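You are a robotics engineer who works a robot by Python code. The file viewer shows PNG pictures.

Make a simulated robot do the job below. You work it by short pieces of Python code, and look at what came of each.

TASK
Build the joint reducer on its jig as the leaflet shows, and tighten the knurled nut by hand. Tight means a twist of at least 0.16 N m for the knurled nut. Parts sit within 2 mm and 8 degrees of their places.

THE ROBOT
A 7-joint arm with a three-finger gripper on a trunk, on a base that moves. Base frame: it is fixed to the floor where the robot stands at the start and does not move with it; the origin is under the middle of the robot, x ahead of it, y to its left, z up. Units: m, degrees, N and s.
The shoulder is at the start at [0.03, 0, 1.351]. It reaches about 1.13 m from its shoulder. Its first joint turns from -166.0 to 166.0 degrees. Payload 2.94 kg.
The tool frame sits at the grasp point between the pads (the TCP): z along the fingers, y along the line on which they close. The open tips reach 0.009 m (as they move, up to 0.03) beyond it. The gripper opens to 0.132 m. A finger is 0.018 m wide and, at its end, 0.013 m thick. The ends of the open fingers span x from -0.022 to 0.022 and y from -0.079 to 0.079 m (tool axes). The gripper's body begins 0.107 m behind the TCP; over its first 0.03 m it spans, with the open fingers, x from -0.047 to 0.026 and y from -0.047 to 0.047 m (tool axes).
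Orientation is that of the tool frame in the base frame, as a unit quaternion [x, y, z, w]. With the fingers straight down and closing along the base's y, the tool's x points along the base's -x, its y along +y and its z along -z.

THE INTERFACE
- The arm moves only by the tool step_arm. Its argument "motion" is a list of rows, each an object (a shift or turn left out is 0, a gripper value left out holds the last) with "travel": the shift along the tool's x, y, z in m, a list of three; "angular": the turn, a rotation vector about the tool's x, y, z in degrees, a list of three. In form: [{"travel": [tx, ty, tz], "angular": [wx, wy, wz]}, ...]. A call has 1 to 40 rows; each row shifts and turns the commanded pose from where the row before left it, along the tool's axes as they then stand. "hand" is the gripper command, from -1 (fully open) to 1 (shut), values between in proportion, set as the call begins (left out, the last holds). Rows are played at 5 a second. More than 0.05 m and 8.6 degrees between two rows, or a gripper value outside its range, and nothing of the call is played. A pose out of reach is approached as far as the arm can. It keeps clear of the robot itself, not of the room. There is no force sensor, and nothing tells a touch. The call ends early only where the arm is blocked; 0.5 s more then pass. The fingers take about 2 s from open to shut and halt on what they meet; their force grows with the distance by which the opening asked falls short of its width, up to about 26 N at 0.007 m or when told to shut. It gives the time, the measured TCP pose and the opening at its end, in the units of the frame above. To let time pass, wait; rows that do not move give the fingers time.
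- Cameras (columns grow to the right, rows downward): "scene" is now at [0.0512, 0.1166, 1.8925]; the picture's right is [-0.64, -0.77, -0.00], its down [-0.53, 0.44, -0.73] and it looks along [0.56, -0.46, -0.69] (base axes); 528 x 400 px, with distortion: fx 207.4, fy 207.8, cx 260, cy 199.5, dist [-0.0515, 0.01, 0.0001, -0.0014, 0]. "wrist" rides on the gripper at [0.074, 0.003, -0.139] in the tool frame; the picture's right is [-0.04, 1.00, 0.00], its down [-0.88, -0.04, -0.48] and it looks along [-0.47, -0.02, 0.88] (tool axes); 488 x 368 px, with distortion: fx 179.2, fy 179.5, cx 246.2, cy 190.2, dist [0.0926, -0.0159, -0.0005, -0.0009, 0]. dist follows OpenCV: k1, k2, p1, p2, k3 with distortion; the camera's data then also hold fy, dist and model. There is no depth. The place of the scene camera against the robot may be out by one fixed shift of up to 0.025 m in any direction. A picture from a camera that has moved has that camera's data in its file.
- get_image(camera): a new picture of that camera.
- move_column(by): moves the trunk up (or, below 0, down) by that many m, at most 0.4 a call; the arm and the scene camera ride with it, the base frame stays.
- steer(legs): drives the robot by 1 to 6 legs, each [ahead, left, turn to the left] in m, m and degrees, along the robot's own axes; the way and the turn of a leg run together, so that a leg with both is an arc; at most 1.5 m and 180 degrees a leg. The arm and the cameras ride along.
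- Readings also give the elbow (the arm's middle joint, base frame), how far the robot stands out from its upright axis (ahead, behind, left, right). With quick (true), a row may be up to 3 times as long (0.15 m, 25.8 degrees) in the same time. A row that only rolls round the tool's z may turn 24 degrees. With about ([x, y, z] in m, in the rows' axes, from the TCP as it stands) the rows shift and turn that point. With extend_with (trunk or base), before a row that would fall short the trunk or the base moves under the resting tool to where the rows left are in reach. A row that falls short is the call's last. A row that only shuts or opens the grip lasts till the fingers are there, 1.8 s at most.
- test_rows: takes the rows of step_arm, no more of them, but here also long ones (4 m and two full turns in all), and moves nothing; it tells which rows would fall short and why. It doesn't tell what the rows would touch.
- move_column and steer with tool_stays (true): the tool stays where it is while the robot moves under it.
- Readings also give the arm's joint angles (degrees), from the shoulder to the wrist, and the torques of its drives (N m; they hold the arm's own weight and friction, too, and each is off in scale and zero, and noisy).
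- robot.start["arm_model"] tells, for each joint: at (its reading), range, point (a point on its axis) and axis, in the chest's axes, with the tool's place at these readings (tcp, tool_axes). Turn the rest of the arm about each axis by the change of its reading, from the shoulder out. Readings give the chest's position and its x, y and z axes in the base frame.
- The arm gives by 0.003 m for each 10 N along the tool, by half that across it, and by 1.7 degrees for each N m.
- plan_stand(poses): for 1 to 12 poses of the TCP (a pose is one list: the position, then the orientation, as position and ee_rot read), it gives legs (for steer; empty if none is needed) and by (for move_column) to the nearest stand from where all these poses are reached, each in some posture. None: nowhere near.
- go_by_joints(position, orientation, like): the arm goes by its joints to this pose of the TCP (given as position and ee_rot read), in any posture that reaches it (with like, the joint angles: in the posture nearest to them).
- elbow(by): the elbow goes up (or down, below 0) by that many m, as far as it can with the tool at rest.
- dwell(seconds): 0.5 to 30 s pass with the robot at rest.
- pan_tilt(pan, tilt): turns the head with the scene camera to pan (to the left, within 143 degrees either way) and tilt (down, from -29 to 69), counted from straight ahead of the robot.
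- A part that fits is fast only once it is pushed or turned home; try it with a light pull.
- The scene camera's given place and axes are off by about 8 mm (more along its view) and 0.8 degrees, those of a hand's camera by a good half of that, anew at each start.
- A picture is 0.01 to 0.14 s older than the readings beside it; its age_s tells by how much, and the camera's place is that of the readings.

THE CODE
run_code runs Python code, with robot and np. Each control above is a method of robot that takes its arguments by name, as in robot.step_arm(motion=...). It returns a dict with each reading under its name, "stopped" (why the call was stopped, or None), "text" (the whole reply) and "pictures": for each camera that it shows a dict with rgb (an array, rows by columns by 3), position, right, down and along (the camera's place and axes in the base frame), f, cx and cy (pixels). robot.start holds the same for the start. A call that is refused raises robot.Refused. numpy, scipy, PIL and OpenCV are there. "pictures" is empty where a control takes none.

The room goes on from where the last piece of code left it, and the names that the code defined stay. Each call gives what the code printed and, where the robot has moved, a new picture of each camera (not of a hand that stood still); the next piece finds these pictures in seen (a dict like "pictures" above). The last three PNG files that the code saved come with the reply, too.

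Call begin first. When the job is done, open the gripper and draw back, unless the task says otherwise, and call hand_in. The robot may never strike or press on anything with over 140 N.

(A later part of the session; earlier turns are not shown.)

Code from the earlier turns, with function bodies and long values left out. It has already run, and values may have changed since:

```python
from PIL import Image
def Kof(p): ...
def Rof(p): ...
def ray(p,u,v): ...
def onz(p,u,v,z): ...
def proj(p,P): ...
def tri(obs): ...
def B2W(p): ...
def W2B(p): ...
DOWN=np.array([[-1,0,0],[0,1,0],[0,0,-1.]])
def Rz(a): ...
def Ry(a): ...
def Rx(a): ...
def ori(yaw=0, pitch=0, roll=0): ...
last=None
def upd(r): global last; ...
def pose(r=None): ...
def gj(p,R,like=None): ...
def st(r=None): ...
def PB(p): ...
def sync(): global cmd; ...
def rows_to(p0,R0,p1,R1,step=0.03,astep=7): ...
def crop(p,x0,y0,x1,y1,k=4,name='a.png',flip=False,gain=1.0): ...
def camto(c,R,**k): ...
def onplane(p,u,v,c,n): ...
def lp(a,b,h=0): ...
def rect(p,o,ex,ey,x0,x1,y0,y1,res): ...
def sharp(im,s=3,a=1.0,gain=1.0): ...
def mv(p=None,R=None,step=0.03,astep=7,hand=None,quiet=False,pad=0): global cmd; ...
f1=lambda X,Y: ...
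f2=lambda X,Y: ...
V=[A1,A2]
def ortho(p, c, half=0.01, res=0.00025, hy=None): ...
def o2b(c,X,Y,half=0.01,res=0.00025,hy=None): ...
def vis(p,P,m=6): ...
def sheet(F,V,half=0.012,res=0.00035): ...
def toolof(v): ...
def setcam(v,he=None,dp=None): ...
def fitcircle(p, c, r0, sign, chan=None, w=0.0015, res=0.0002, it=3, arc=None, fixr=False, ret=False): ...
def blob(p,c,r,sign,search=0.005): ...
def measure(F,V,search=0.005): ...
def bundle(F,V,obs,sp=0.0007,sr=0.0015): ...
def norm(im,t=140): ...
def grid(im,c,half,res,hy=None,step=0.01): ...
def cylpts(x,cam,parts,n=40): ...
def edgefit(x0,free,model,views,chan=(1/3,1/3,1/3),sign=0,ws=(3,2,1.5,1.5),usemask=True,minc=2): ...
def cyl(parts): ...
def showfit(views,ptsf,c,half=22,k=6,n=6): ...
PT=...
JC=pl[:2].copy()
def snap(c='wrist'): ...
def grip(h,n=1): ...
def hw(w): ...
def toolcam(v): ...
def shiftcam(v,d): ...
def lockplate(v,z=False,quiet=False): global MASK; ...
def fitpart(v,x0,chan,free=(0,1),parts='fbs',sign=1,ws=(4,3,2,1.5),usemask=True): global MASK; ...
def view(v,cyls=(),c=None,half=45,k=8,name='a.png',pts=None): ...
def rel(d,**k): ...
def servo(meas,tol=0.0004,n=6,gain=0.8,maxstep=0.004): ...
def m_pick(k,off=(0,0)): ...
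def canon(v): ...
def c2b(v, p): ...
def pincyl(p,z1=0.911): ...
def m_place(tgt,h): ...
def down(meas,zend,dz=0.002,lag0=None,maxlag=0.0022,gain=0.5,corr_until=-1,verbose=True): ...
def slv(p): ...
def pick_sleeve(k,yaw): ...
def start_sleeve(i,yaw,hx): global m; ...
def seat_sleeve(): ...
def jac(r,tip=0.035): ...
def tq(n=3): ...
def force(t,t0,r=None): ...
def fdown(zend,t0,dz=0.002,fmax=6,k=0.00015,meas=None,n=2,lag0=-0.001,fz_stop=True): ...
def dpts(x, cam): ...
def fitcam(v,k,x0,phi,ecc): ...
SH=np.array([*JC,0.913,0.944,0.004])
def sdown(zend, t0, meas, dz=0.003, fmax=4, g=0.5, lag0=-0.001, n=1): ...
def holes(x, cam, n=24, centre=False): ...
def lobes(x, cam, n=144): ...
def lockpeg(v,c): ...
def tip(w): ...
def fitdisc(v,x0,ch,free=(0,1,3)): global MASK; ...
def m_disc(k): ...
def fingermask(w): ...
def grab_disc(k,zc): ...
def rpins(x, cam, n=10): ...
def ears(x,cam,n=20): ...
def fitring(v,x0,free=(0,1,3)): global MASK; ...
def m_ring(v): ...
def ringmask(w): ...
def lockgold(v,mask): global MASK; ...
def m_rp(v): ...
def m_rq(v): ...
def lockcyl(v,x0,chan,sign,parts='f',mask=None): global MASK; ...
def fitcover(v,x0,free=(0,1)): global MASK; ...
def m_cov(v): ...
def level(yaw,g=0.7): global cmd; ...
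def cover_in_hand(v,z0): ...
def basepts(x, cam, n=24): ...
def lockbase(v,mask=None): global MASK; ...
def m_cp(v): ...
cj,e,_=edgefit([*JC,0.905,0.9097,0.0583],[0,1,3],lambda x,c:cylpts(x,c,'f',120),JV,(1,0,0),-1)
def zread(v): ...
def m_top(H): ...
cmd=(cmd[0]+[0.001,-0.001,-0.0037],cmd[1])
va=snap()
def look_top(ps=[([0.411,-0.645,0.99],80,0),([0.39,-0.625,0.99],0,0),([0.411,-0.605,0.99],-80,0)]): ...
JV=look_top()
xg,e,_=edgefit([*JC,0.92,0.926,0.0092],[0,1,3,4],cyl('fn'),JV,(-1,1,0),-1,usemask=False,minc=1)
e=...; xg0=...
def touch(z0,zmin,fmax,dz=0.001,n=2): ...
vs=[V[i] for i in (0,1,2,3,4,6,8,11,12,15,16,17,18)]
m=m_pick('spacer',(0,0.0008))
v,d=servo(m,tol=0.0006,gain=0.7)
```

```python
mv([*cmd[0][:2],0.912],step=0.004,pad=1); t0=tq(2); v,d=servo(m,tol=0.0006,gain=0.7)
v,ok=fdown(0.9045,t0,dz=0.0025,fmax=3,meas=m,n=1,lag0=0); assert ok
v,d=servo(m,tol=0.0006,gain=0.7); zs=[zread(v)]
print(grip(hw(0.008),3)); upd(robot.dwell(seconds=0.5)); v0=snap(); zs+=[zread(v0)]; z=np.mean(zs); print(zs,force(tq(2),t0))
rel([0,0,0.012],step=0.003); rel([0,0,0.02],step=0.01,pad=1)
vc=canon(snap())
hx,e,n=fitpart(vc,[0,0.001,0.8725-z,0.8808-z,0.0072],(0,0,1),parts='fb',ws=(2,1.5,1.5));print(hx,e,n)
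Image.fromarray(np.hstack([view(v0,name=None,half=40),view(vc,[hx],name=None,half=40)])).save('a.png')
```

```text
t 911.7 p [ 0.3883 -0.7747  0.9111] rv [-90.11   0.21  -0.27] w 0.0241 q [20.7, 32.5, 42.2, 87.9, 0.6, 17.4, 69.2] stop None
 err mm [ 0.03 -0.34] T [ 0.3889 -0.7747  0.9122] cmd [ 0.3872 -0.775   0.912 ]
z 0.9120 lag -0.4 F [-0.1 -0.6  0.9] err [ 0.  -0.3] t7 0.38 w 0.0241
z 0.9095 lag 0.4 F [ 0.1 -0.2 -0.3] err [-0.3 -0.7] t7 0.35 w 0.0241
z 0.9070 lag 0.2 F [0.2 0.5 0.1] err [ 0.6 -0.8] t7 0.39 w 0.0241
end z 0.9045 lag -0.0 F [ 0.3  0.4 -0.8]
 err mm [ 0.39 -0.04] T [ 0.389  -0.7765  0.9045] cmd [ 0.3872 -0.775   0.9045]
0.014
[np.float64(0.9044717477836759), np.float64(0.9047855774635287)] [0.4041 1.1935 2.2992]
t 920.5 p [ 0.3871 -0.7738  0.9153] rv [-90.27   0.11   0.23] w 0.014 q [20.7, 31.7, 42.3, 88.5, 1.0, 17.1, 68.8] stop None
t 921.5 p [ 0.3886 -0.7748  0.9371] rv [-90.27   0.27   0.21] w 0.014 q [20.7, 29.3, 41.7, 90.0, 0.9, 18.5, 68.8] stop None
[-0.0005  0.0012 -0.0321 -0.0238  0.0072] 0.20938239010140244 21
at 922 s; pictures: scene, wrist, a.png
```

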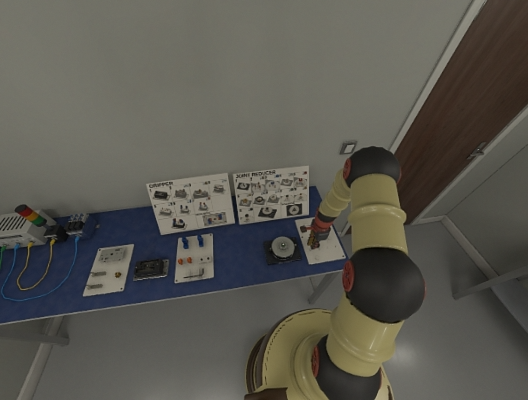

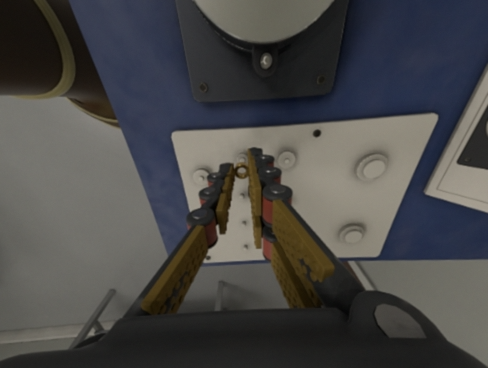

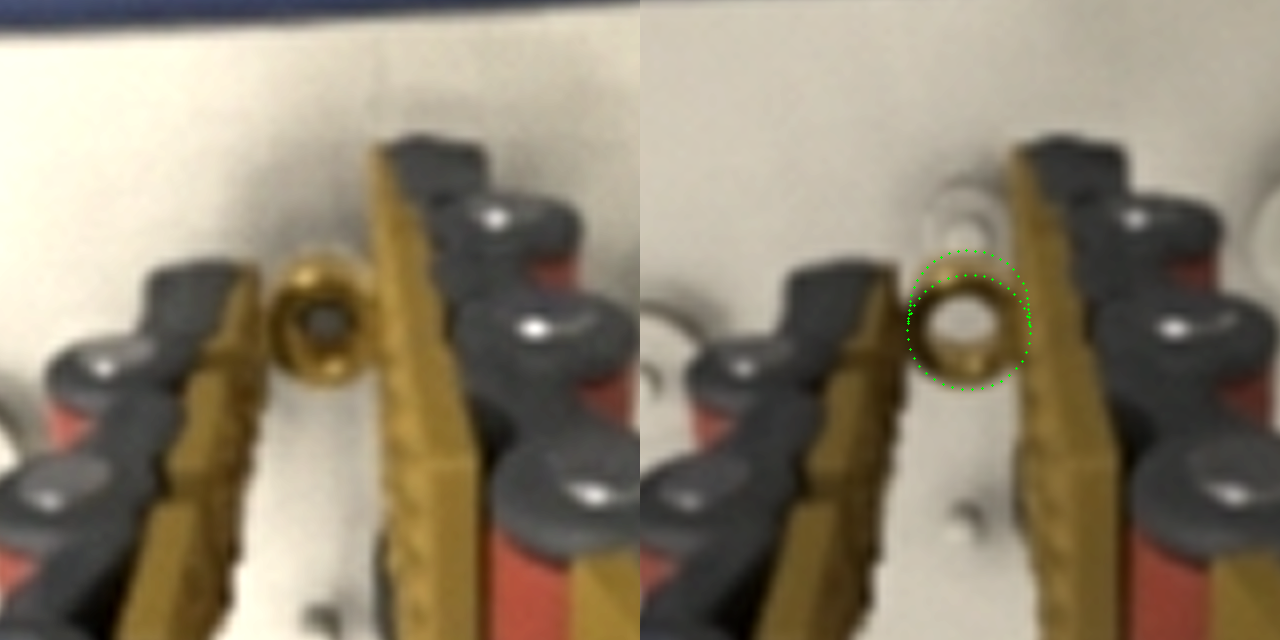

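```python
HS=np.array([-0.0002,0.0009,-0.032])
mv([*cmd[0][:2],1.0]); mv([*JC,1.0],ori(0),astep=8); mv([*JC,0.987],step=0.01,pad=1); level(0)
v=snap(); lag=zread(v)-cmd[0][2]; print('lag',lag); cmd=(cmd[0]+[0,0,lag*0.8],cmd[1])
m=m_top(HS+[0,0,0]); 
def m(v):
    lockcyl(v,cj,(1,0,0),-1); return JC+[-0.0001,0.0001]-c2b(v,HS)[:2]
v,d=servo(m,tol=0.0005,gain=0.7)
t0=tq(3)
v,ok=sdown(0.973,t0,m,dz=0.0015,n=2,fmax=4,lag0=0)
if ok: v,ok=fdown(0.956,t0,dz=0.0012,fmax=5,meas=m,n=2,lag0=0)
view(v,[SH],half=40)
```

```text
t 922.6 p [ 0.3874 -0.7744  1.0007] rv [-90.27   0.27   0.21] w 0.014 q [20.7, 22.5, 39.6, 94.0, 0.7, 23.5, 69.1] stop None
t 926.1 p [ 0.4139 -0.6248  1.0006] rv [-0.17  0.13  0.1 ] w 0.014 q [3.7, 21.8, 40.1, 94.7, 0.3, 23.3, -3.5] stop None
t 927.1 p [ 0.4127 -0.6236  0.987 ] rv [-0.17  0.11 -0.01] w 0.014 q [3.5, 22.9, 40.7, 94.1, 0.2, 22.0, -3.3] stop None
t 927.6 p [ 0.413  -0.6236  0.9869] rv [-0.17  0.11 -0.01] w 0.014 q [3.5, 23.0, 40.7, 94.1, 0.2, 22.1, -3.4] stop None
lag 0.00020404503604776192
 err mm [-0.37 -1.07] T [ 0.4116 -0.6251  0.9875] cmd [ 0.4111 -0.6254  0.9872]
 err mm [-1.24  0.49] T [ 0.4125 -0.6267  0.9861] cmd [ 0.4108 -0.6261  0.9872]
 err mm [-0.04  0.47] T [ 0.4113 -0.6267  0.9869] cmd [ 0.41   -0.6258  0.9872]
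z 0.9872 lag -0.7 F [-0.3  0.3 -0.8] err [-0.2  0.5] t7 0.25 w 0.014
z 0.9857 lag -1.1 F [ 0.1 -0.3 -0.4] err [-0.2  0.7] t7 0.38 w 0.014
z 0.9842 lag -1.2 F [ 0.1  0.4 -0.1] err [ 0.8 -0.3] t7 0.27 w 0.014
z 0.9827 lag -0.4 F [-0.1 -0.2 -0.3] err [-0.1  0.1] t7 0.24 w 0.014
z 0.9812 lag -1.2 F [-0.3  0.4  1. ] err [-0.1 -0. ] t7 0.28 w 0.014
z 0.9797 lag -0.5 F [-0.3 -0.1 -0.2] err [-0.1  0.1] t7 0.18 w 0.014
z 0.9782 lag 0.0 F [-0.1  0.9 -0.2] err [-0.1  0. ] t7 0.34 w 0.014
z 0.9767 lag -1.1 F [ 0.5  1.  -0. ] err [-0.   0.1] t7 0.25 w 0.014
z 0.9752 lag 0.0 F [ 1.8 -1.5  0.7] err [ 0.2 -0.4] t7 0.40 w 0.014
z 0.9737 lag 0.1 F [ 0.6  0.8 -0. ] err [ 0.2 -0.3] t7 0.27 w 0.014
z 0.9730 lag -0.6 F [0.6 0.4 0. ] err [ 0.2 -0.1] t7 0.23 w 0.014
z 0.9730 lag -0.6 F [0.5 0.4 0. ] err [ 0.2 -0.1] t7 0.26 w 0.014
z 0.9718 lag 0.0 F [0.2 0.6 0.7] err [ 0.1 -0.1] t7 0.35 w 0.014
z 0.9706 lag -0.1 F [ 0.8  0.7 -0.8] err [ 0.2 -0.1] t7 0.34 w 0.014
z 0.9694 lag -0.9 F [0.4 0.6 0.2] err [ 0.2 -0.1] t7 0.33 w 0.014
z 0.9682 lag -0.1 F [0.2 0.1 0.6] err [ 0.1 -0.1] t7 0.22 w 0.014
z 0.9670 lag -0.3 F [ 0.4  0.8 -0.1] err [ 0.1 -0.2] t7 0.32 w 0.014
z 0.9658 lag 0.5 F [0.4 0.3 0.2] err [ 0.1 -0.1] t7 0.26 w 0.014
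z 0.9646 lag -0.2 F [-0.2  0.3  0.2] err [-0.2  0. ] t7 0.37 w 0.014
z 0.9634 lag -0.4 F [-0.2  0.7  0.4] err [-0.1  0.1] t7 0.24 w 0.014
z 0.9622 lag 0.4 F [0.  0.4 0.4] err [-0.1 -0. ] t7 0.31 w 0.014
z 0.9610 lag 0.3 F [-2.2  1.3 -0.1] err [-0.3  0.1] t7 0.32 w 0.014
z 0.9598 lag 1.2 F [-0.7  0.5  1.6] err [-0.3  0. ] t7 0.24 w 0.014
z 0.9586 lag 2.4 F [-1.1  0.8  4.2] err [-0.3  0. ] t7 0.37 w 0.014
z 0.9574 lag 3.5 F [-2.2  0.7  9. ] err [-0.3  0. ] t7 0.24 w 0.014
CONTACT
at 967 s; pictures: scene, wrist, a.png
```

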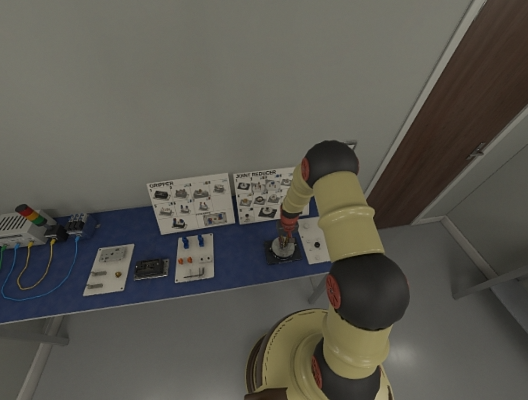

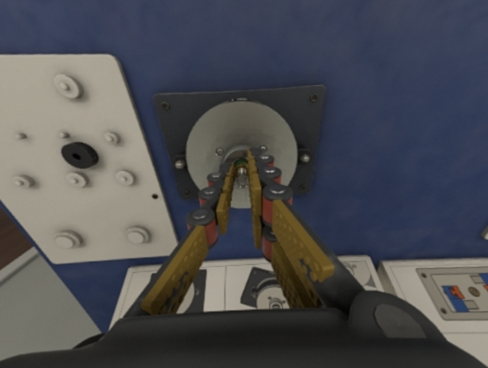

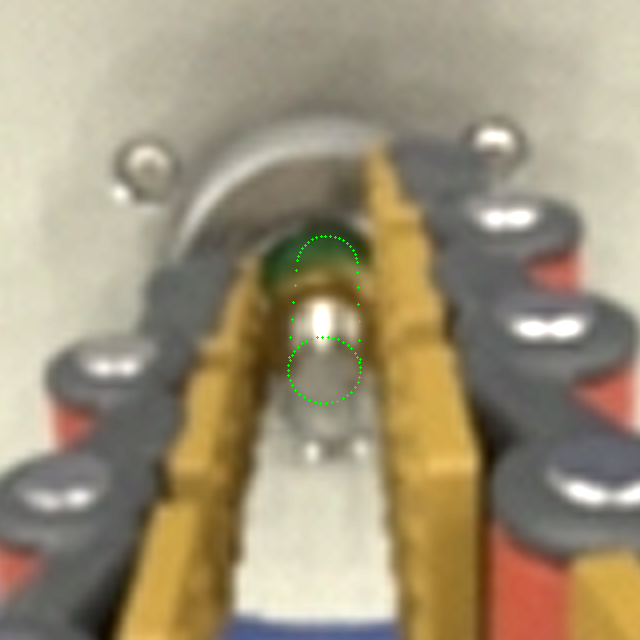

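```python
rel([0,0,0.003],quiet=True)
grip(hw(0.023),2); mv([*cmd[0][:2],0.97],step=0.004); mv([*cmd[0][:2],1.0],step=0.015,pad=1)
grip(hw(0.039))
mv([0.40,-0.64,1.0],pad=1); v=snap(); lockcyl(v,cj,(1,0,0),-1); view(v,[],c=[*JC,0.93],half=30,k=10,name='b.png')
mv([*PT['nut'][:2],1.0],ori(10)); mv([*PT['nut'][:2],0.918],step=0.015,pad=1); level(10)
m=m_pick('nut',(0,0.0005)); v,d=servo(m,tol=0.0006,gain=0.7); print(m.x)
view(v,[m.x],half=45)
```

```text
t 969.8 p [ 0.4113 -0.6255  0.9701] rv [ 0.06 -0.01 -0.11] w 0.0228 q [3.6, 24.6, 41.5, 93.2, -0.1, 20.4, -3.4] stop None
t 970.8 p [ 0.4117 -0.6256  0.9988] rv [ 0.06 -0.01 -0.11] w 0.0228 q [3.5, 21.6, 40.3, 94.8, 0.0, 23.0, -3.4] stop None
t 972.5 p [ 0.401  -0.6386  0.9989] rv [ 0.06  0.1  -0.13] w 0.0391 q [5.3, 20.7, 40.8, 96.1, -0.1, 22.3, -5.1] stop None
t 974.8 p [ 0.4094 -0.818   0.9994] rv [10.05 -0.23  0.01] w 0.0391 q [24.1, 26.0, 37.9, 88.8, 0.5, 26.7, -34.4] stop None
t 976.6 p [ 0.4114 -0.8157  0.9162] rv [10.05 -0.23  0.01] w 0.0391 q [24.0, 34.9, 40.3, 83.5, 0.7, 20.8, -34.4] stop None
t 977.1 p [ 0.4119 -0.8159  0.916 ] rv [10.05 -0.23  0.01] w 0.0391 q [24.0, 34.9, 40.3, 83.5, 0.7, 20.8, -34.4] stop None
 err mm [-2.45 -0.92] T [ 0.41   -0.8162  0.9163] cmd [ 0.4085 -0.8165  0.918 ]
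 err mm [0.28 0.34] T [ 0.4087 -0.8171  0.9181] cmd [ 0.4068 -0.8172  0.918 ]
[ 0.409  -0.8163  0.8682  0.8779  0.0147]
at 978 s; pictures: scene, wrist, b.png, a.png
```

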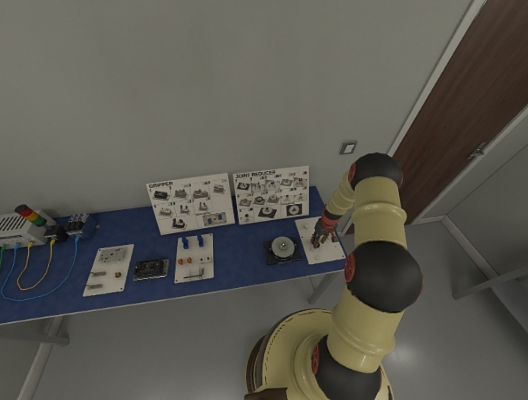

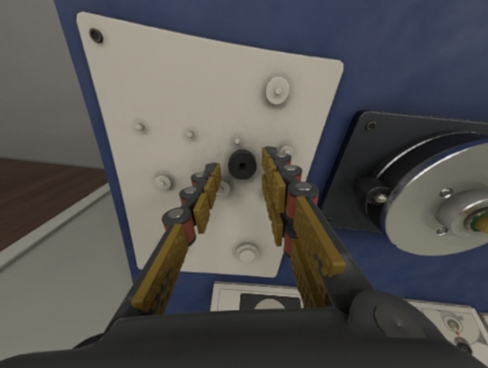

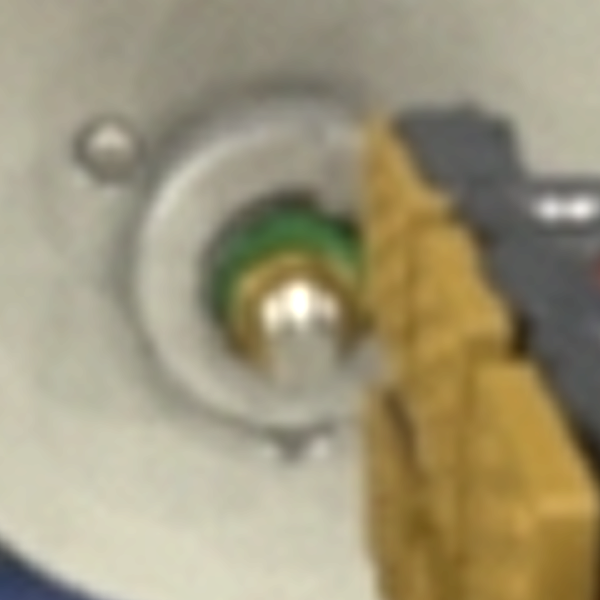

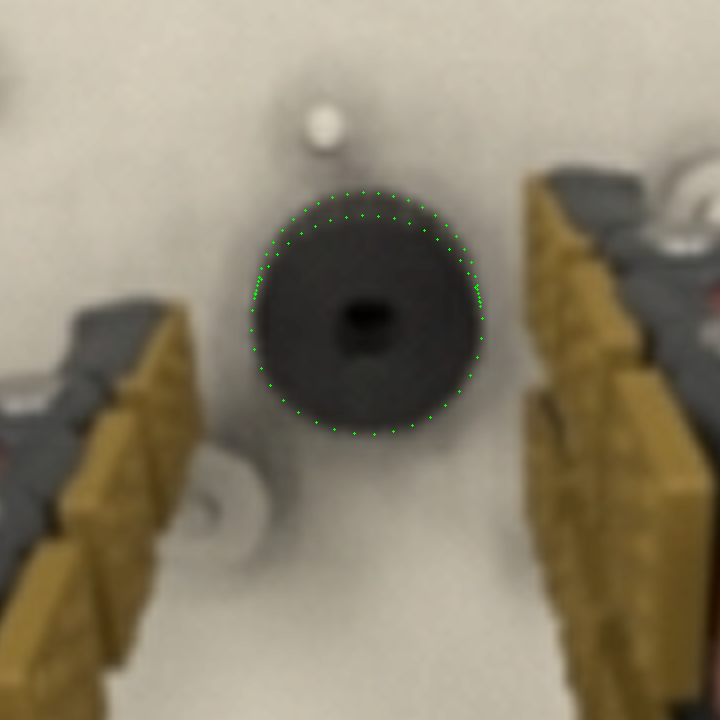

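```python
mv([*cmd[0][:2],0.909],step=0.004,pad=1); t0=tq(2); v,d=servo(m,tol=0.0006,gain=0.7)
v,ok=fdown(0.8992,t0,dz=0.0025,fmax=3,meas=m,n=1,lag0=0); assert ok
v,d=servo(m,tol=0.0005,gain=0.7); zs=[zread(v)]
print(grip(hw(0.021),3)); upd(robot.dwell(seconds=0.5)); v0=snap(); zs+=[zread(v0)]; z=np.mean(zs); print(zs,force(tq(2),t0))
rel([0,0,0.015],step=0.005,pad=1); mv([0.36,-0.87,0.915],pad=1)
vc=canon(snap())
hx,e,n=fitpart(vc,[0,0.001,0.8682-z,0.8779-z,0.0147],(0,1,0),parts='fb',ws=(2,1.5,1.5));print(hx,e,n)
HN=hx.copy()
Image.fromarray(np.hstack([view(v0,name=None,half=40),view(vc,[hx],name=None,half=40)])).save('a.png')
```

```text
t 978.7 p [ 0.4097 -0.8169  0.908 ] rv [10.05 -0.23  0.01] w 0.0391 q [24.1, 35.7, 40.5, 83.0, 0.7, 20.2, -34.5] stop None
 err mm [-0.9  -0.16] T [ 0.4091 -0.8166  0.9075] cmd [ 0.4068 -0.8172  0.909 ]
 err mm [0.35 0.41] T [ 0.4081 -0.8178  0.9088] cmd [ 0.4062 -0.8173  0.909 ]
z 0.9090 lag -0.3 F [0.4 0.1 0.5] err [0.4 0.4] t7 0.41 w 0.0391
z 0.9065 lag -1.8 F [ 0.4  0.7 -0.1] err [-0.   0.5] t7 0.22 w 0.0391
z 0.9040 lag -0.6 F [0.  0.4 0.4] err [-0.4  0.9] t7 0.30 w 0.0391
z 0.9015 lag -1.2 F [0.2 0.5 0.6] err [-0.1  0.4] t7 0.45 w 0.0391
end z 0.8992 lag -0.5 F [ 0.3  0.2 -0. ]
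 err mm [0.28 0.09] T [ 0.4085 -0.8172  0.8997] cmd [ 0.4062 -0.8173  0.8992]
0.0287
[np.float64(0.8986927787058863), np.float64(0.8978902611112263)] [ 0.2681  0.3168 -1.0308]
t 989.1 p [ 0.4072 -0.8171  0.9143] rv [10.05 -0.11  0.23] w 0.0287 q [24.2, 35.1, 40.4, 83.4, 0.8, 20.8, -34.7] stop None
t 990.3 p [ 0.3602 -0.8687  0.9141] rv [10.05  0.    0.  ] w 0.0287 q [31.3, 33.2, 41.7, 85.9, 0.3, 19.0, -41.5] stop None
[ 0.0001  0.0003 -0.0301 -0.0204  0.0147] 0.10928068986233098 27
at 990 s; pictures: scene, wrist, a.png
```

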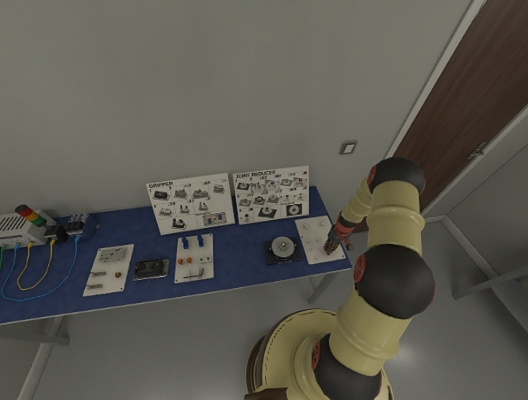

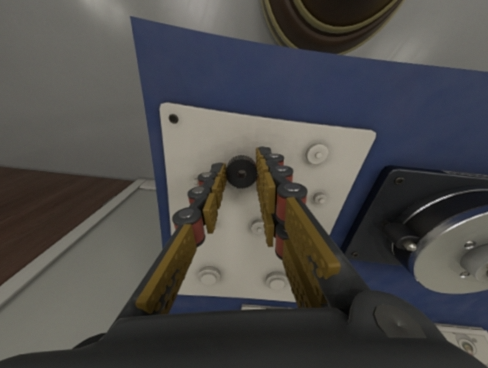

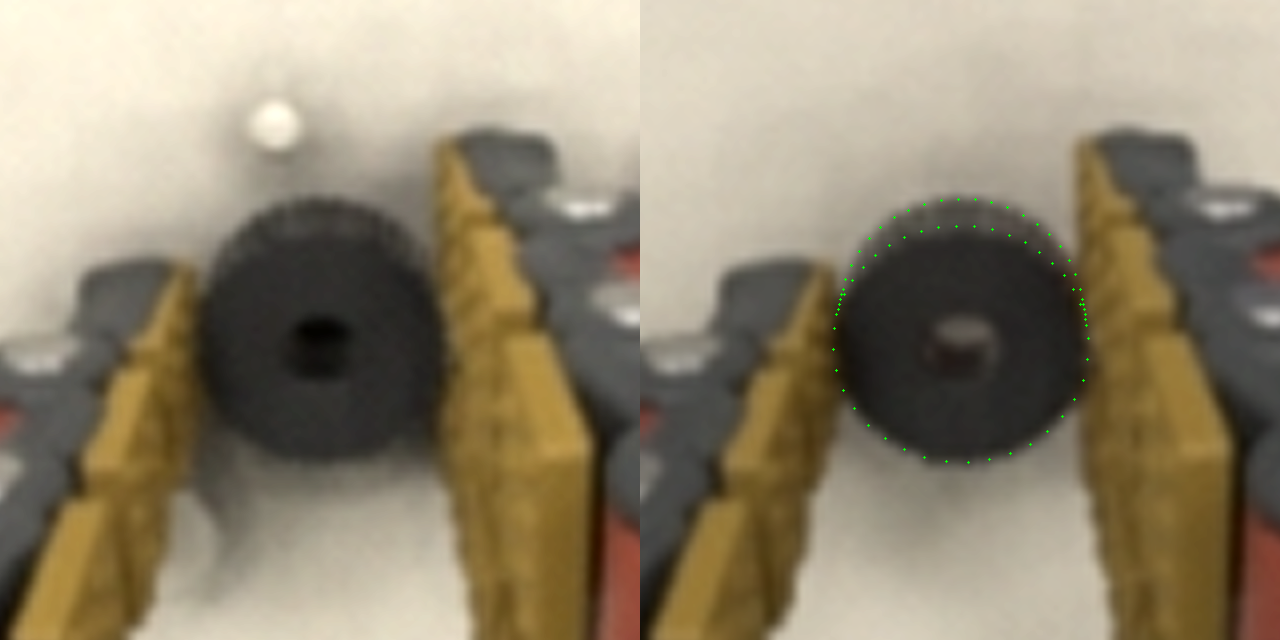

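```python
HNb=np.array([0.0001,0.0003,-0.0318])
mv([*cmd[0][:2],1.0]); mv([0.41,-0.74,1.0],ori(70),astep=8); mv([*JC,1.0],ori(155),astep=8); mv([*JC,0.988],step=0.01,pad=1); level(155)
v=snap(); lag=zread(v)-cmd[0][2]; print('lag',lag); cmd=(cmd[0]+[0,0,lag*0.8],cmd[1])
def m(v):
    lockcyl(v,cj,(1,0,0),-1); return JC+[0.0,0.0]-c2b(v,HNb)[:2]
v,d=servo(m,tol=0.0004,gain=0.6)
t0=tq(6); print(t0)
v,ok=sdown(0.968,t0,m,dz=0.001,n=2,fmax=3.5,lag0=0)
view(v,[SH],half=40)
```

```text
t 992.1 p [ 0.3618 -0.87    0.9992] rv [10.05  0.    0.  ] w 0.0287 q [31.4, 24.3, 39.1, 91.0, 0.4, 25.5, -41.6] stop None
t 994.9 p [ 0.412  -0.7391  0.9992] rv [70.19 -0.16  0.05] w 0.0287 q [16.2, 23.2, 39.6, 92.1, 0.3, 24.8, -86.4] stop None
t 998.1 p [ 0.413  -0.6254  0.9987] rv [154.99  -0.11   0.04] w 0.0287 q [3.6, 21.6, 40.7, 94.2, 0.0, 23.5, -158.4] stop None
t 999.1 p [ 0.4124 -0.6252  0.9875] rv [154.99  -0.18   0.18] w 0.0287 q [3.6, 22.8, 41.2, 93.5, 0.0, 22.5, -158.3] stop None
t 999.8 p [ 0.4124 -0.6255  0.9879] rv [154.99   0.29   0.14] w 0.0287 q [3.6, 22.5, 41.3, 93.7, -0.3, 21.9, -158.0] stop None
lag 7.160924921478795e-06
 err mm [-2.24  1.57] T [ 0.4135 -0.6267  0.9881] cmd [ 0.4111 -0.6254  0.988 ]
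 err mm [-1.03 -0.17] T [ 0.4122 -0.6249  0.9869] cmd [ 0.4097 -0.6244  0.988 ]
 err mm [-0.18  0.04] T [ 0.4114 -0.6252  0.9878] cmd [ 0.4091 -0.6246  0.988 ]
[  2.6333 -27.36   -20.0917  -7.14    -0.14    -0.0483   0.2683]
z 0.9880 lag -0.6 F [ 0.1  0.2 -0.4] err [-0.1  0.1] t7 0.31 w 0.0287
z 0.9870 lag -0.8 F [ 0.3  0.  -0.2] err [0.  0.1] t7 0.29 w 0.0287
z 0.9860 lag -0.1 F [ 0.3 -0.5 -0.3] err [-0.9  0.5] t7 0.34 w 0.0287
z 0.9850 lag -1.4 F [ 0.1 -0.4 -0. ] err [0.2 0.4] t7 0.23 w 0.0287
z 0.9840 lag -0.4 F [ 0.1  0.2 -0.5] err [-0.  -0.3] t7 0.16 w 0.0287
z 0.9830 lag -0.6 F [ 0.2 -0.1  0.1] err [0.1 0.6] t7 0.28 w 0.0287
z 0.9820 lag 0.4 F [-0.  -0.1  1. ] err [0.1 0.6] t7 0.27 w 0.0287
z 0.9810 lag -0.1 F [-0.   0.1 -0. ] err [ 0.1 -0.4] t7 0.32 w 0.0287
z 0.9800 lag -0.7 F [ 0.  -0.4  0.4] err [ 0.4 -0.2] t7 0.26 w 0.0287
z 0.9790 lag -0.4 F [ 0.8  0.2 -0.1] err [0.2 0.1] t7 0.26 w 0.0287
z 0.9780 lag 0.3 F [0.6 0.  0.1] err [0.2 0.4] t7 0.28 w 0.0287
z 0.9770 lag -1.0 F [ 0.4  0.  -0.9] err [-0.  -0.3] t7 0.33 w 0.0287
z 0.9760 lag -0.3 F [ 1.  -0.4  0.2] err [-0.1  0.2] t7 0.26 w 0.0287
z 0.9750 lag 0.1 F [1.9 0.6 0.1] err [-0.5  0.2] t7 0.31 w 0.0287
z 0.9740 lag 1.1 F [0.6 0.2 4.3] err [-0.5  0.2] t7 0.16 w 0.0287
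CONTACT
at 1027 s; pictures: scene, wrist, a.png
```

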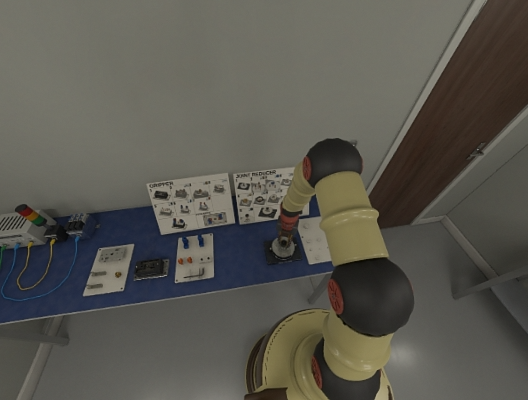

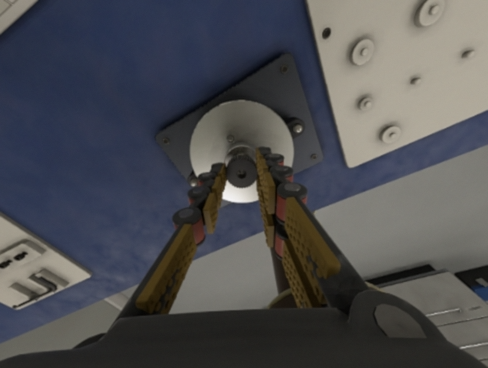

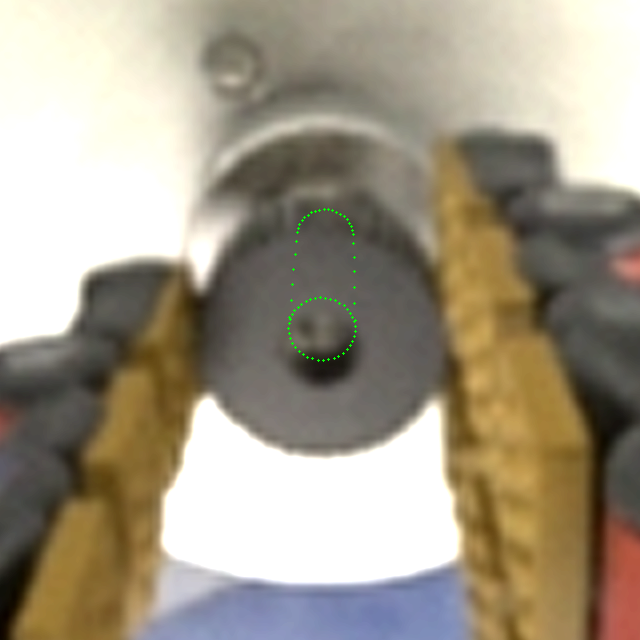

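```python
def yawof(R): return np.degrees(np.arctan2(-R[1,0],-R[0,0]))
def turn(dy,dxyz=(0,0,0),astep=8,pad=1):
    p0,R0=cmd; R1=Rz(dy)@R0; h=DOWN.T@HNb
    p1=p0+R0@h-R1@h+np.array(dxyz,float)
    return mv(p1,R1,astep=astep,quiet=True,pad=pad)
def screw(yend,ft=3,step=24,t7max=0.25,n=2):
    log=[]
    while True:
        t=tq(n); F=force(t,t0); v=snap(); d=m(v); y=yawof(cmd[1])
        print('yaw %.0f read %.1f cmdz %.4f z %.4f F'%(y,yawof(v['T'][1]),cmd[0][2],zread(v)),F.round(1),'err',(d*1000).round(1),'dt7 %.2f'%(t[6]-t0[6]),'w',last['grip_width'])
        log.append((y,zread(v),F[2],t[6]-t0[6]))
        if abs(t[6]-t0[6])>t7max: print('TORQUE'); return v,log
        if y<yend+0.5: return v,log
        c=np.where(abs(F[:2])>1,np.clip(F[:2]*0.00015,-0.0007,0.0007),0); dz=np.clip((F[2]-ft)*0.0002,-0.0007,0.0007)
        turn(-min(step,y-yend),[c[0],c[1],dz])
v,log=screw(-160)
view(v,[SH],half=40)
```

```text
yaw 155 read 154.9 cmdz 0.9740 z 0.9751 F [0.3 1.  4.7] err [-0.5  0.2] dt7 -0.06 w 0.0287
yaw 131 read 131.2 cmdz 0.9743 z 0.9749 F [0.7 0.5 2.6] err [-0.2  0.3] dt7 -0.02 w 0.0287
yaw 107 read 107.0 cmdz 0.9743 z 0.9752 F [ 0.  -2.1  1.9] err [-0.1  0.4] dt7 -0.10 w 0.0287
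yaw 83 read 83.4 cmdz 0.9740 z 0.9746 F [ 0.2 -2.1  1.8] err [0.  0.3] dt7 0.00 w 0.0287
yaw 59 read 59.2 cmdz 0.9738 z 0.9744 F [ 0.  -2.   2.1] err [0.3 0.3] dt7 0.06 w 0.0287
yaw 35 read 35.1 cmdz 0.9736 z 0.9744 F [ 2.4 -0.5  3. ] err [0.1 0.1] dt7 0.03 w 0.0287
yaw 11 read 10.9 cmdz 0.9736 z 0.9748 F [0.2 0.4 3.2] err [0.2 0. ] dt7 0.05 w 0.0287
yaw -13 read -13.1 cmdz 0.9737 z 0.9740 F [-0.2 -0.3  3.9] err [ 0.1 -0. ] dt7 0.07 w 0.0287
yaw -37 read -36.9 cmdz 0.9738 z 0.9740 F [0.4 0.5 1.6] err [ 0.2 -0.2] dt7 -0.10 w 0.0287
yaw -61 read -60.7 cmdz 0.9736 z 0.9741 F [-2.6  0.2  2.4] err [ 0.4 -0.4] dt7 0.00 w 0.0287
yaw -85 read -85.1 cmdz 0.9734 z 0.9742 F [-0.9 -2.1  2.5] err [ 0.1 -0.4] dt7 0.04 w 0.0287
yaw -109 read -108.7 cmdz 0.9734 z 0.9733 F [0.  0.7 2.1] err [ 0.  -0.4] dt7 -0.13 w 0.0287
yaw -133 read -132.7 cmdz 0.9732 z 0.9740 F [0.6 0.2 2.2] err [-0.4 -0.3] dt7 0.03 w 0.0287
yaw -157 read -156.8 cmdz 0.9730 z 0.9736 F [-0.3  0.5  4.2] err [-0.5 -0.3] dt7 0.05 w 0.0287
yaw -160 read -159.6 cmdz 0.9732 z 0.9731 F [-0.3  1.   4.6] err [-0.4 -0.2] dt7 0.06 w 0.0287
at 1054 s; pictures: scene, wrist, a.png
```

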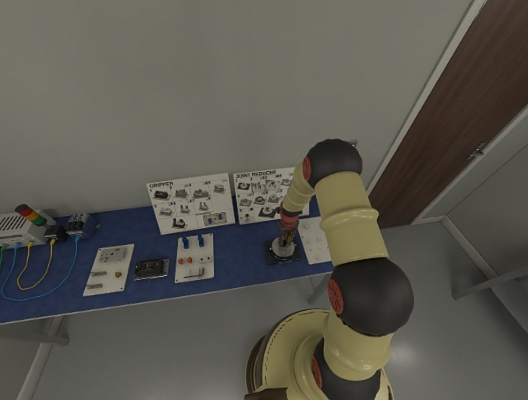

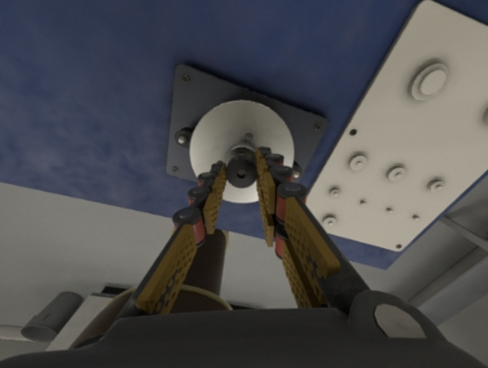

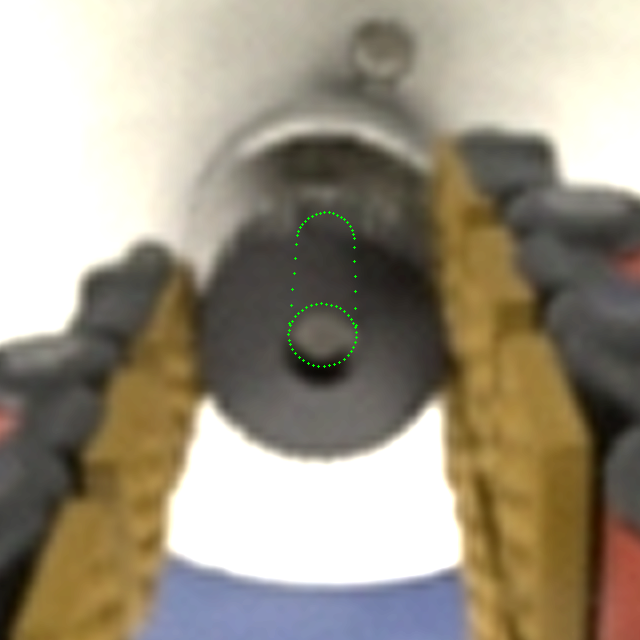

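```python
for i in range(3):
    rel([0,0,0.001],quiet=True,pad=1); F=force(tq(3),t0); v=snap(); print(cmd[0][2],zread(v),F.round(1))
rel([0,0,-0.0017],quiet=True,pad=1); print(force(tq(3),t0))
```

```text
0.9742469396730319 0.9731141809735737 [0.1 0.2 2.3]
0.9752469396730319 0.9731141809735737 [ 0.7  0.8 -0.7]
0.9762469396730319 0.9731140208516076 [ 0.6  0.1 -4.3]
[-0.1014  0.3793  1.7999]
at 1062 s; pictures: scene, wrist
```

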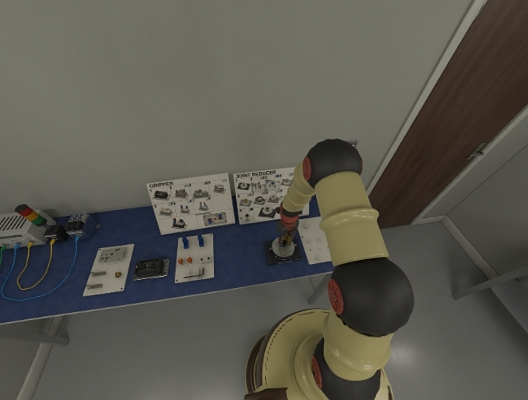

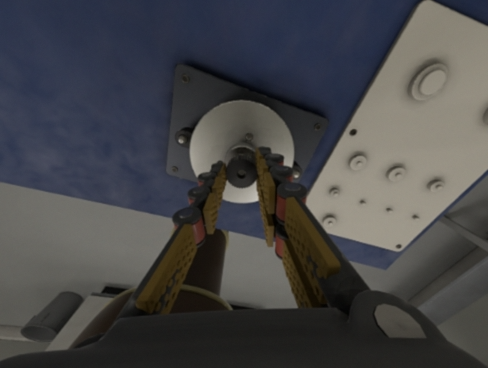

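```python
def rewind(y1=155):
    global t0
    grip(hw(0.046),2)
    y=yawof(cmd[1])
    while y<y1-0.5:
        s_=min(110,y1-y); turn(s_,pad=0); y+=s_
    level(y1)
    v,d=servo(m,tol=0.0005,gain=0.6); t0=tq(6)
    print(grip(hw(0.021),3),t0)
rewind(); v,log=screw(-160,ft=1.5,step=35,t7max=0.2)
if log[-1][0]<-159 and abs(log[-1][3])<0.2:
    rewind(); v,log=screw(-160,ft=1.5,step=35,t7max=0.2)
view(v,[SH],half=40)
```

```text
t 1072.9 p [ 0.4103 -0.6237  0.9734] rv [155.24   0.18  -0.18] w 0.0458 q [3.5, 23.7, 42.3, 92.9, 0.1, 20.7, -158.6] stop None
 err mm [-0.47  0.01] T [ 0.4117 -0.6251  0.9739] cmd [ 0.4094 -0.6247  0.9745]
0.0288 [  2.9533 -27.5683 -19.7833  -6.5167  -0.09    -0.0283   0.3033]
yaw 155 read 155.3 cmdz 0.9745 z 0.9741 F [0.1 0.1 1.5] err [-0.6  0. ] dt7 -0.05 w 0.0288
yaw 120 read 119.9 cmdz 0.9746 z 0.9738 F [3.  0.2 1. ] err [-0.2  0.2] dt7 0.01 w 0.0288
yaw 85 read 85.2 cmdz 0.9745 z 0.9739 F [0.2 0.5 1.8] err [-0.1  0.4] dt7 -0.07 w 0.0288
yaw 50 read 50.0 cmdz 0.9745 z 0.9747 F [-0.1 -0.5  1.8] err [0.2 0.3] dt7 -0.06 w 0.0288
yaw 15 read 15.1 cmdz 0.9746 z 0.9740 F [ 0.1 -0.  -0.5] err [-0.   0.2] dt7 -0.01 w 0.0288
yaw -20 read -20.2 cmdz 0.9742 z 0.9742 F [-0.6 -2.1 -1.7] err [0.2 0.1] dt7 0.01 w 0.0288
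yaw -55 read -55.1 cmdz 0.9735 z 0.9730 F [-2.8  0.3  1.5] err [ 0.4 -0.3] dt7 -0.00 w 0.0288
yaw -90 read -90.0 cmdz 0.9735 z 0.9733 F [0.3 0.8 1.1] err [ 0.2 -0.3] dt7 -0.05 w 0.0288
yaw -125 read -125.1 cmdz 0.9735 z 0.9724 F [0.  0.7 2.6] err [ 0.  -0.5] dt7 -0.11 w 0.0288
yaw -160 read -160.2 cmdz 0.9737 z 0.9732 F [ 0.1 -0.3  2. ] err [-0.6 -0.2] dt7 -0.03 w 0.0288
t 1110.4 p [ 0.4104 -0.6256  0.9736] rv [154.88  -0.07   0.15] w 0.0457 q [3.5, 23.8, 42.4, 92.4, -0.2, 21.3, -158.0] stop None
 err mm [-0.19  0.72] T [ 0.4116 -0.6259  0.9724] cmd [ 0.4095 -0.625   0.9737]
 err mm [-0.19  0.63] T [ 0.4116 -0.6258  0.9724] cmd [ 0.4094 -0.6246  0.9737]
 err mm [ 0.8  -0.48] T [ 0.4106 -0.6246  0.9718] cmd [ 0.4092 -0.6242  0.9737]
 err mm [-0.24  0.91] T [ 0.4117 -0.6261  0.9726] cmd [ 0.4097 -0.6245  0.9737]
 err mm [-0.44  0.3 ] T [ 0.4119 -0.6254  0.9731] cmd [ 0.4096 -0.624   0.9737]
 err mm [-0.39  0.35] T [ 0.4118 -0.6254  0.973 ] cmd [ 0.4093 -0.6238  0.9737]
0.0293 [  2.8917 -27.425  -19.51    -6.8483  -0.09     0.0167   0.26  ]
yaw 155 read 154.7 cmdz 0.9737 z 0.9731 F [-0.2  0.1  1.9] err [0.2 0.1] dt7 -0.03 w 0.0293
yaw 120 read 119.9 cmdz 0.9738 z 0.9726 F [ 2.9 -0.6 -1.3] err [ 0.3 -0.3] dt7 0.02 w 0.0293
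yaw 85 read 84.9 cmdz 0.9732 z 0.9723 F [ 0.4 -2.8 -1. ] err [ 0.  -0.3] dt7 0.02 w 0.0293
yaw 50 read 49.9 cmdz 0.9727 z 0.9724 F [0.4 0.3 1.9] err [-0.1 -0.4] dt7 -0.02 w 0.0293
yaw 15 read 14.9 cmdz 0.9728 z 0.9722 F [ 0.4 -3.   1.5] err [-0.4 -0.2] dt7 0.08 w 0.0293
yaw -20 read -20.0 cmdz 0.9728 z 0.9720 F [ 0.4 -2.9  1. ] err [-0.5  0.1] dt7 0.05 w 0.0293
yaw -55 read -54.9 cmdz 0.9727 z 0.9714 F [ 1.8 -3.3  0.6] err [-0.1  0.3] dt7 0.03 w 0.0293
yaw -90 read -89.9 cmdz 0.9725 z 0.9710 F [-0.3 -1.9 -1.5] err [0.1 0.3] dt7 -0.03 w 0.0289
yaw -125 read -125.1 cmdz 0.9719 z 0.9710 F [-2.3  1.1 -0.7] err [0.1 0.2] dt7 0.07 w 0.0289
yaw -160 read -159.7 cmdz 0.9715 z 0.9713 F [-0.2  0.4  1.2] err [-0.1  0. ] dt7 -0.10 w 0.0289
at 1140 s; pictures: scene, wrist, a.png
```

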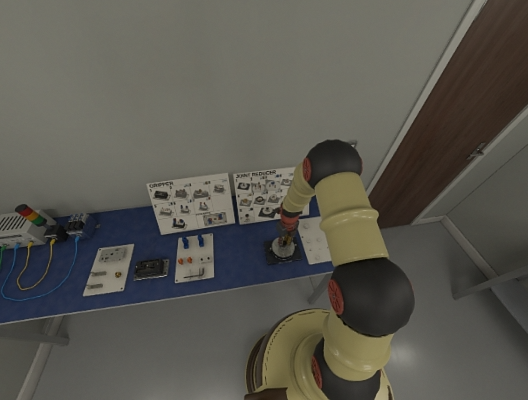

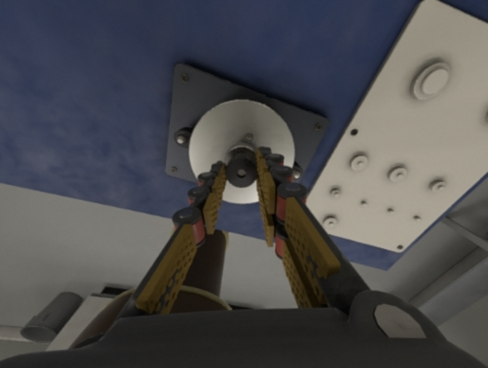

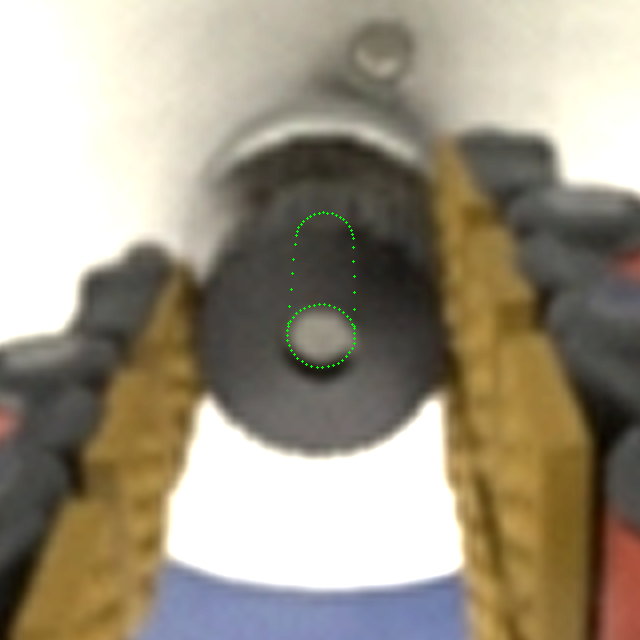

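```python
for k in range(3):
    rewind(); v,log=screw(-160,ft=1.0,step=21,t7max=0.2)
    if abs(log[-1][3])>0.2: break
view(v,[SH],half=40)
```

```text
t 1150.6 p [ 0.4109 -0.6259  0.9699] rv [155.24   0.22  -0.07] w 0.0459 q [3.6, 23.5, 43.2, 92.2, 0.3, 20.6, -158.9] stop None
 err mm [0.05 0.69] T [ 0.4111 -0.6258  0.9703] cmd [ 0.4097 -0.6257  0.9715]
 err mm [0.1  0.73] T [ 0.4111 -0.6259  0.9704] cmd [ 0.4097 -0.6253  0.9715]
 err mm [-0.1   0.04] T [ 0.4113 -0.6253  0.9713] cmd [ 0.4098 -0.6248  0.9715]
0.0289 [  2.835  -27.555  -19.8133  -6.7133  -0.1483  -0.0517   0.285 ]
yaw 155 read 155.0 cmdz 0.9715 z 0.9710 F [ 2.9  0.2 -0.9] err [-1.   0.3] dt7 -0.01 w 0.0289
yaw 134 read 134.2 cmdz 0.9711 z 0.9706 F [ 0.8 -0.2 -1.3] err [-0.6  0.5] dt7 0.00 w 0.0289
yaw 113 read 112.8 cmdz 0.9706 z 0.9710 F [ 0.  -2.1  0.8] err [-0.3  0.8] dt7 -0.01 w 0.0289
yaw 92 read 92.0 cmdz 0.9706 z 0.9704 F [0.5 0.5 1. ] err [-0.1  0.8] dt7 0.02 w 0.0289
yaw 71 read 71.0 cmdz 0.9706 z 0.9697 F [-0.1 -2.9  1.8] err [0.1 0.9] dt7 0.00 w 0.0289
yaw 50 read 50.2 cmdz 0.9707 z 0.9700 F [ 0.6 -0.1  1.5] err [0.4 0.7] dt7 -0.03 w 0.0289
yaw 29 read 29.0 cmdz 0.9708 z 0.9698 F [ 0.6 -0.1  0.3] err [0.4 0.5] dt7 -0.03 w 0.0289
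yaw 8 read 7.8 cmdz 0.9707 z 0.9701 F [-2.2  0.1  1.8] err [0.4 0.2] dt7 -0.03 w 0.0289
yaw -13 read -12.5 cmdz 0.9709 z 0.9708 F [ 0.2  0.1 -1.3] err [ 0.6 -0. ] dt7 -0.03 w 0.0289
yaw -34 read -34.0 cmdz 0.9704 z 0.9702 F [-1.9  0.1 -2. ] err [ 0.7 -0.2] dt7 0.02 w 0.0289
yaw -55 read -54.9 cmdz 0.9698 z 0.9703 F [-0.6  0.6  1.8] err [ 0.6 -0.6] dt7 -0.01 w 0.0289
yaw -76 read -75.9 cmdz 0.9699 z 0.9694 F [-1.1  3.3  2.1] err [ 0.6 -0.6] dt7 -0.01 w 0.0289
yaw -97 read -97.1 cmdz 0.9702 z 0.9700 F [0.5 0.9 1. ] err [ 0.2 -0.7] dt7 0.03 w 0.0289
yaw -118 read -118.1 cmdz 0.9702 z 0.9690 F [ 0.2  0.7 -0.8] err [ 0.1 -0.9] dt7 -0.03 w 0.0289
yaw -139 read -139.1 cmdz 0.9698 z 0.9700 F [ 0.6  0.6 -1.7] err [-0.5 -0.7] dt7 -0.02 w 0.0289
yaw -160 read -160.1 cmdz 0.9693 z 0.9703 F [0.3 2.9 1.8] err [-0.7 -0.3] dt7 -0.04 w 0.0289
t 1196.4 p [ 0.4102 -0.625   0.9693] rv [155.24   0.18  -0.18] w 0.046 q [3.6, 23.7, 43.2, 92.2, 0.5, 20.5, -159.1] stop None
 err mm [0.74 0.38] T [ 0.4105 -0.6256  0.9693] cmd [ 0.4094 -0.6251  0.9693]
 err mm [-0.41  0.01] T [ 0.4116 -0.6253  0.969 ] cmd [ 0.4099 -0.6249  0.9693]
0.0288 [  2.8183 -27.4433 -19.68    -6.5533  -0.1017  -0.0267   0.2867]
yaw 155 read 155.1 cmdz 0.9693 z 0.9689 F [0.3 0.4 1.7] err [-0.4  0.2] dt7 -0.05 w 0.0288
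yaw 134 read 134.0 cmdz 0.9694 z 0.9688 F [0.6 0.1 0.9] err [-0.2  0.3] dt7 -0.02 w 0.0288
yaw 113 read 112.9 cmdz 0.9694 z 0.9687 F [0.4 0.4 2. ] err [-0.1  0.3] dt7 -0.04 w 0.0288
yaw 92 read 92.0 cmdz 0.9696 z 0.9690 F [ 0.8  1.  -1.6] err [0.  0.4] dt7 -0.02 w 0.0288
yaw 71 read 70.8 cmdz 0.9691 z 0.9686 F [-0.3 -2.7  0.7] err [0.2 0.3] dt7 -0.00 w 0.0288
yaw 50 read 50.0 cmdz 0.9690 z 0.9686 F [0.7 0.6 1.6] err [0.3 0.2] dt7 0.03 w 0.0288
yaw 29 read 28.8 cmdz 0.9691 z 0.9691 F [0.8 0.2 1.5] err [0.1 0. ] dt7 -0.07 w 0.0288
yaw 8 read 7.8 cmdz 0.9692 z 0.9687 F [0.1 0.2 1.9] err [-0. -0.] dt7 0.01 w 0.0288
yaw -13 read -12.9 cmdz 0.9694 z 0.9686 F [ 0.5 -0.4 -2.1] err [-0.1  0. ] dt7 0.20 w 0.0288
yaw -34 read -33.6 cmdz 0.9688 z 0.9684 F [-2.5 -0.2 -1.4] err [ 0.4 -0.4] dt7 0.21 w 0.0288
TORQUE
at 1220 s; pictures: scene, wrist, a.png
```

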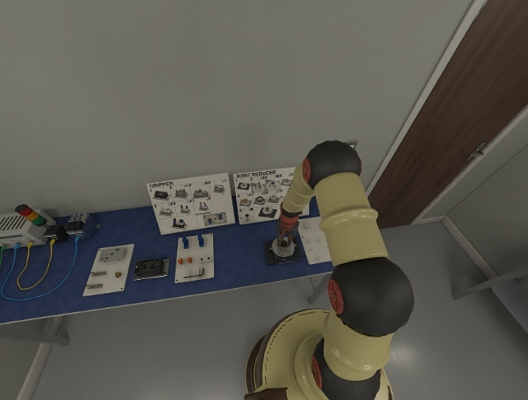

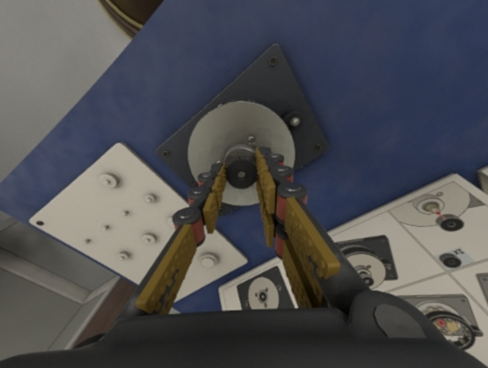

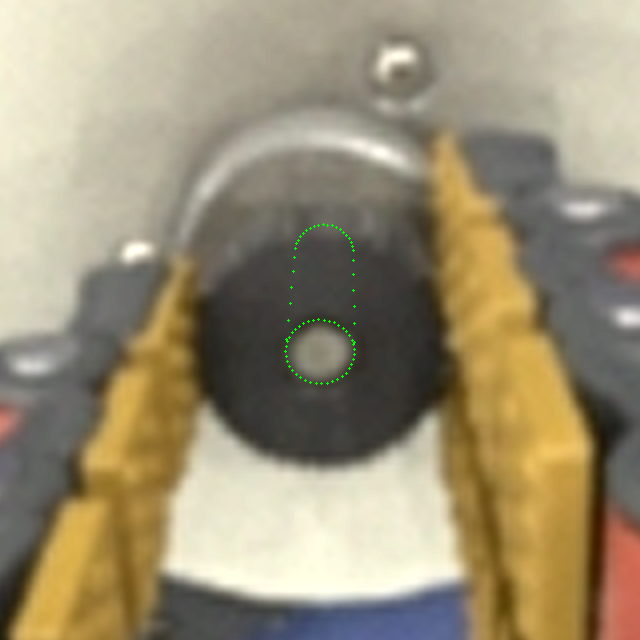

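```python
def t7(n=16):
    a=np.array([upd(robot.dwell(seconds=0.5))['joint torques'] for _ in range(n)]); return a.mean(0),a[:,6].std()/np.sqrt(n)
base7=0.285
t,e=t7(); print('now',round(t[6]-base7,3),e,force(t,t0))
print(grip(1,3))
t,e=t7(8); print('squeeze',round(t[6]-base7,3),e,force(t,t0))
NV=[snap()]
for i in range(4):
    turn(-6,astep=2); t,e=t7(10); v=snap(); NV.append(v); print('yaw',round(yawof(cmd[1]),1),round(yawof(v['T'][1]),2),'dt7',round(t[6]-base7,3),round(e,3),force(t,t0).round(1),last['grip_width'],zread(v))
    if t[6]-base7>0.33: break
```

```text
now 0.174 0.01388780377705561 [-2.7106 -0.1172 -0.5806]
0.0288
squeeze 0.143 0.013433865787627924 [-2.7477 -0.1492 -0.5984]
yaw -40.0 -39.71 dt7 0.208 0.01 [-0.3 -0.4  1.5] 0.0288 0.968440985436238
yaw -46.0 -45.77 dt7 0.209 0.025 [-0.2 -0.1  1. ] 0.0288 0.9686691473866678
yaw -52.0 -51.55 dt7 0.226 0.017 [-2.5 -0.1  1.7] 0.0288 0.969035350299079
yaw -58.0 -57.66 dt7 0.194 0.012 [-2.5  0.  -0.8] 0.0288 0.9686063918693704
at 1258 s; pictures: scene, wrist
```

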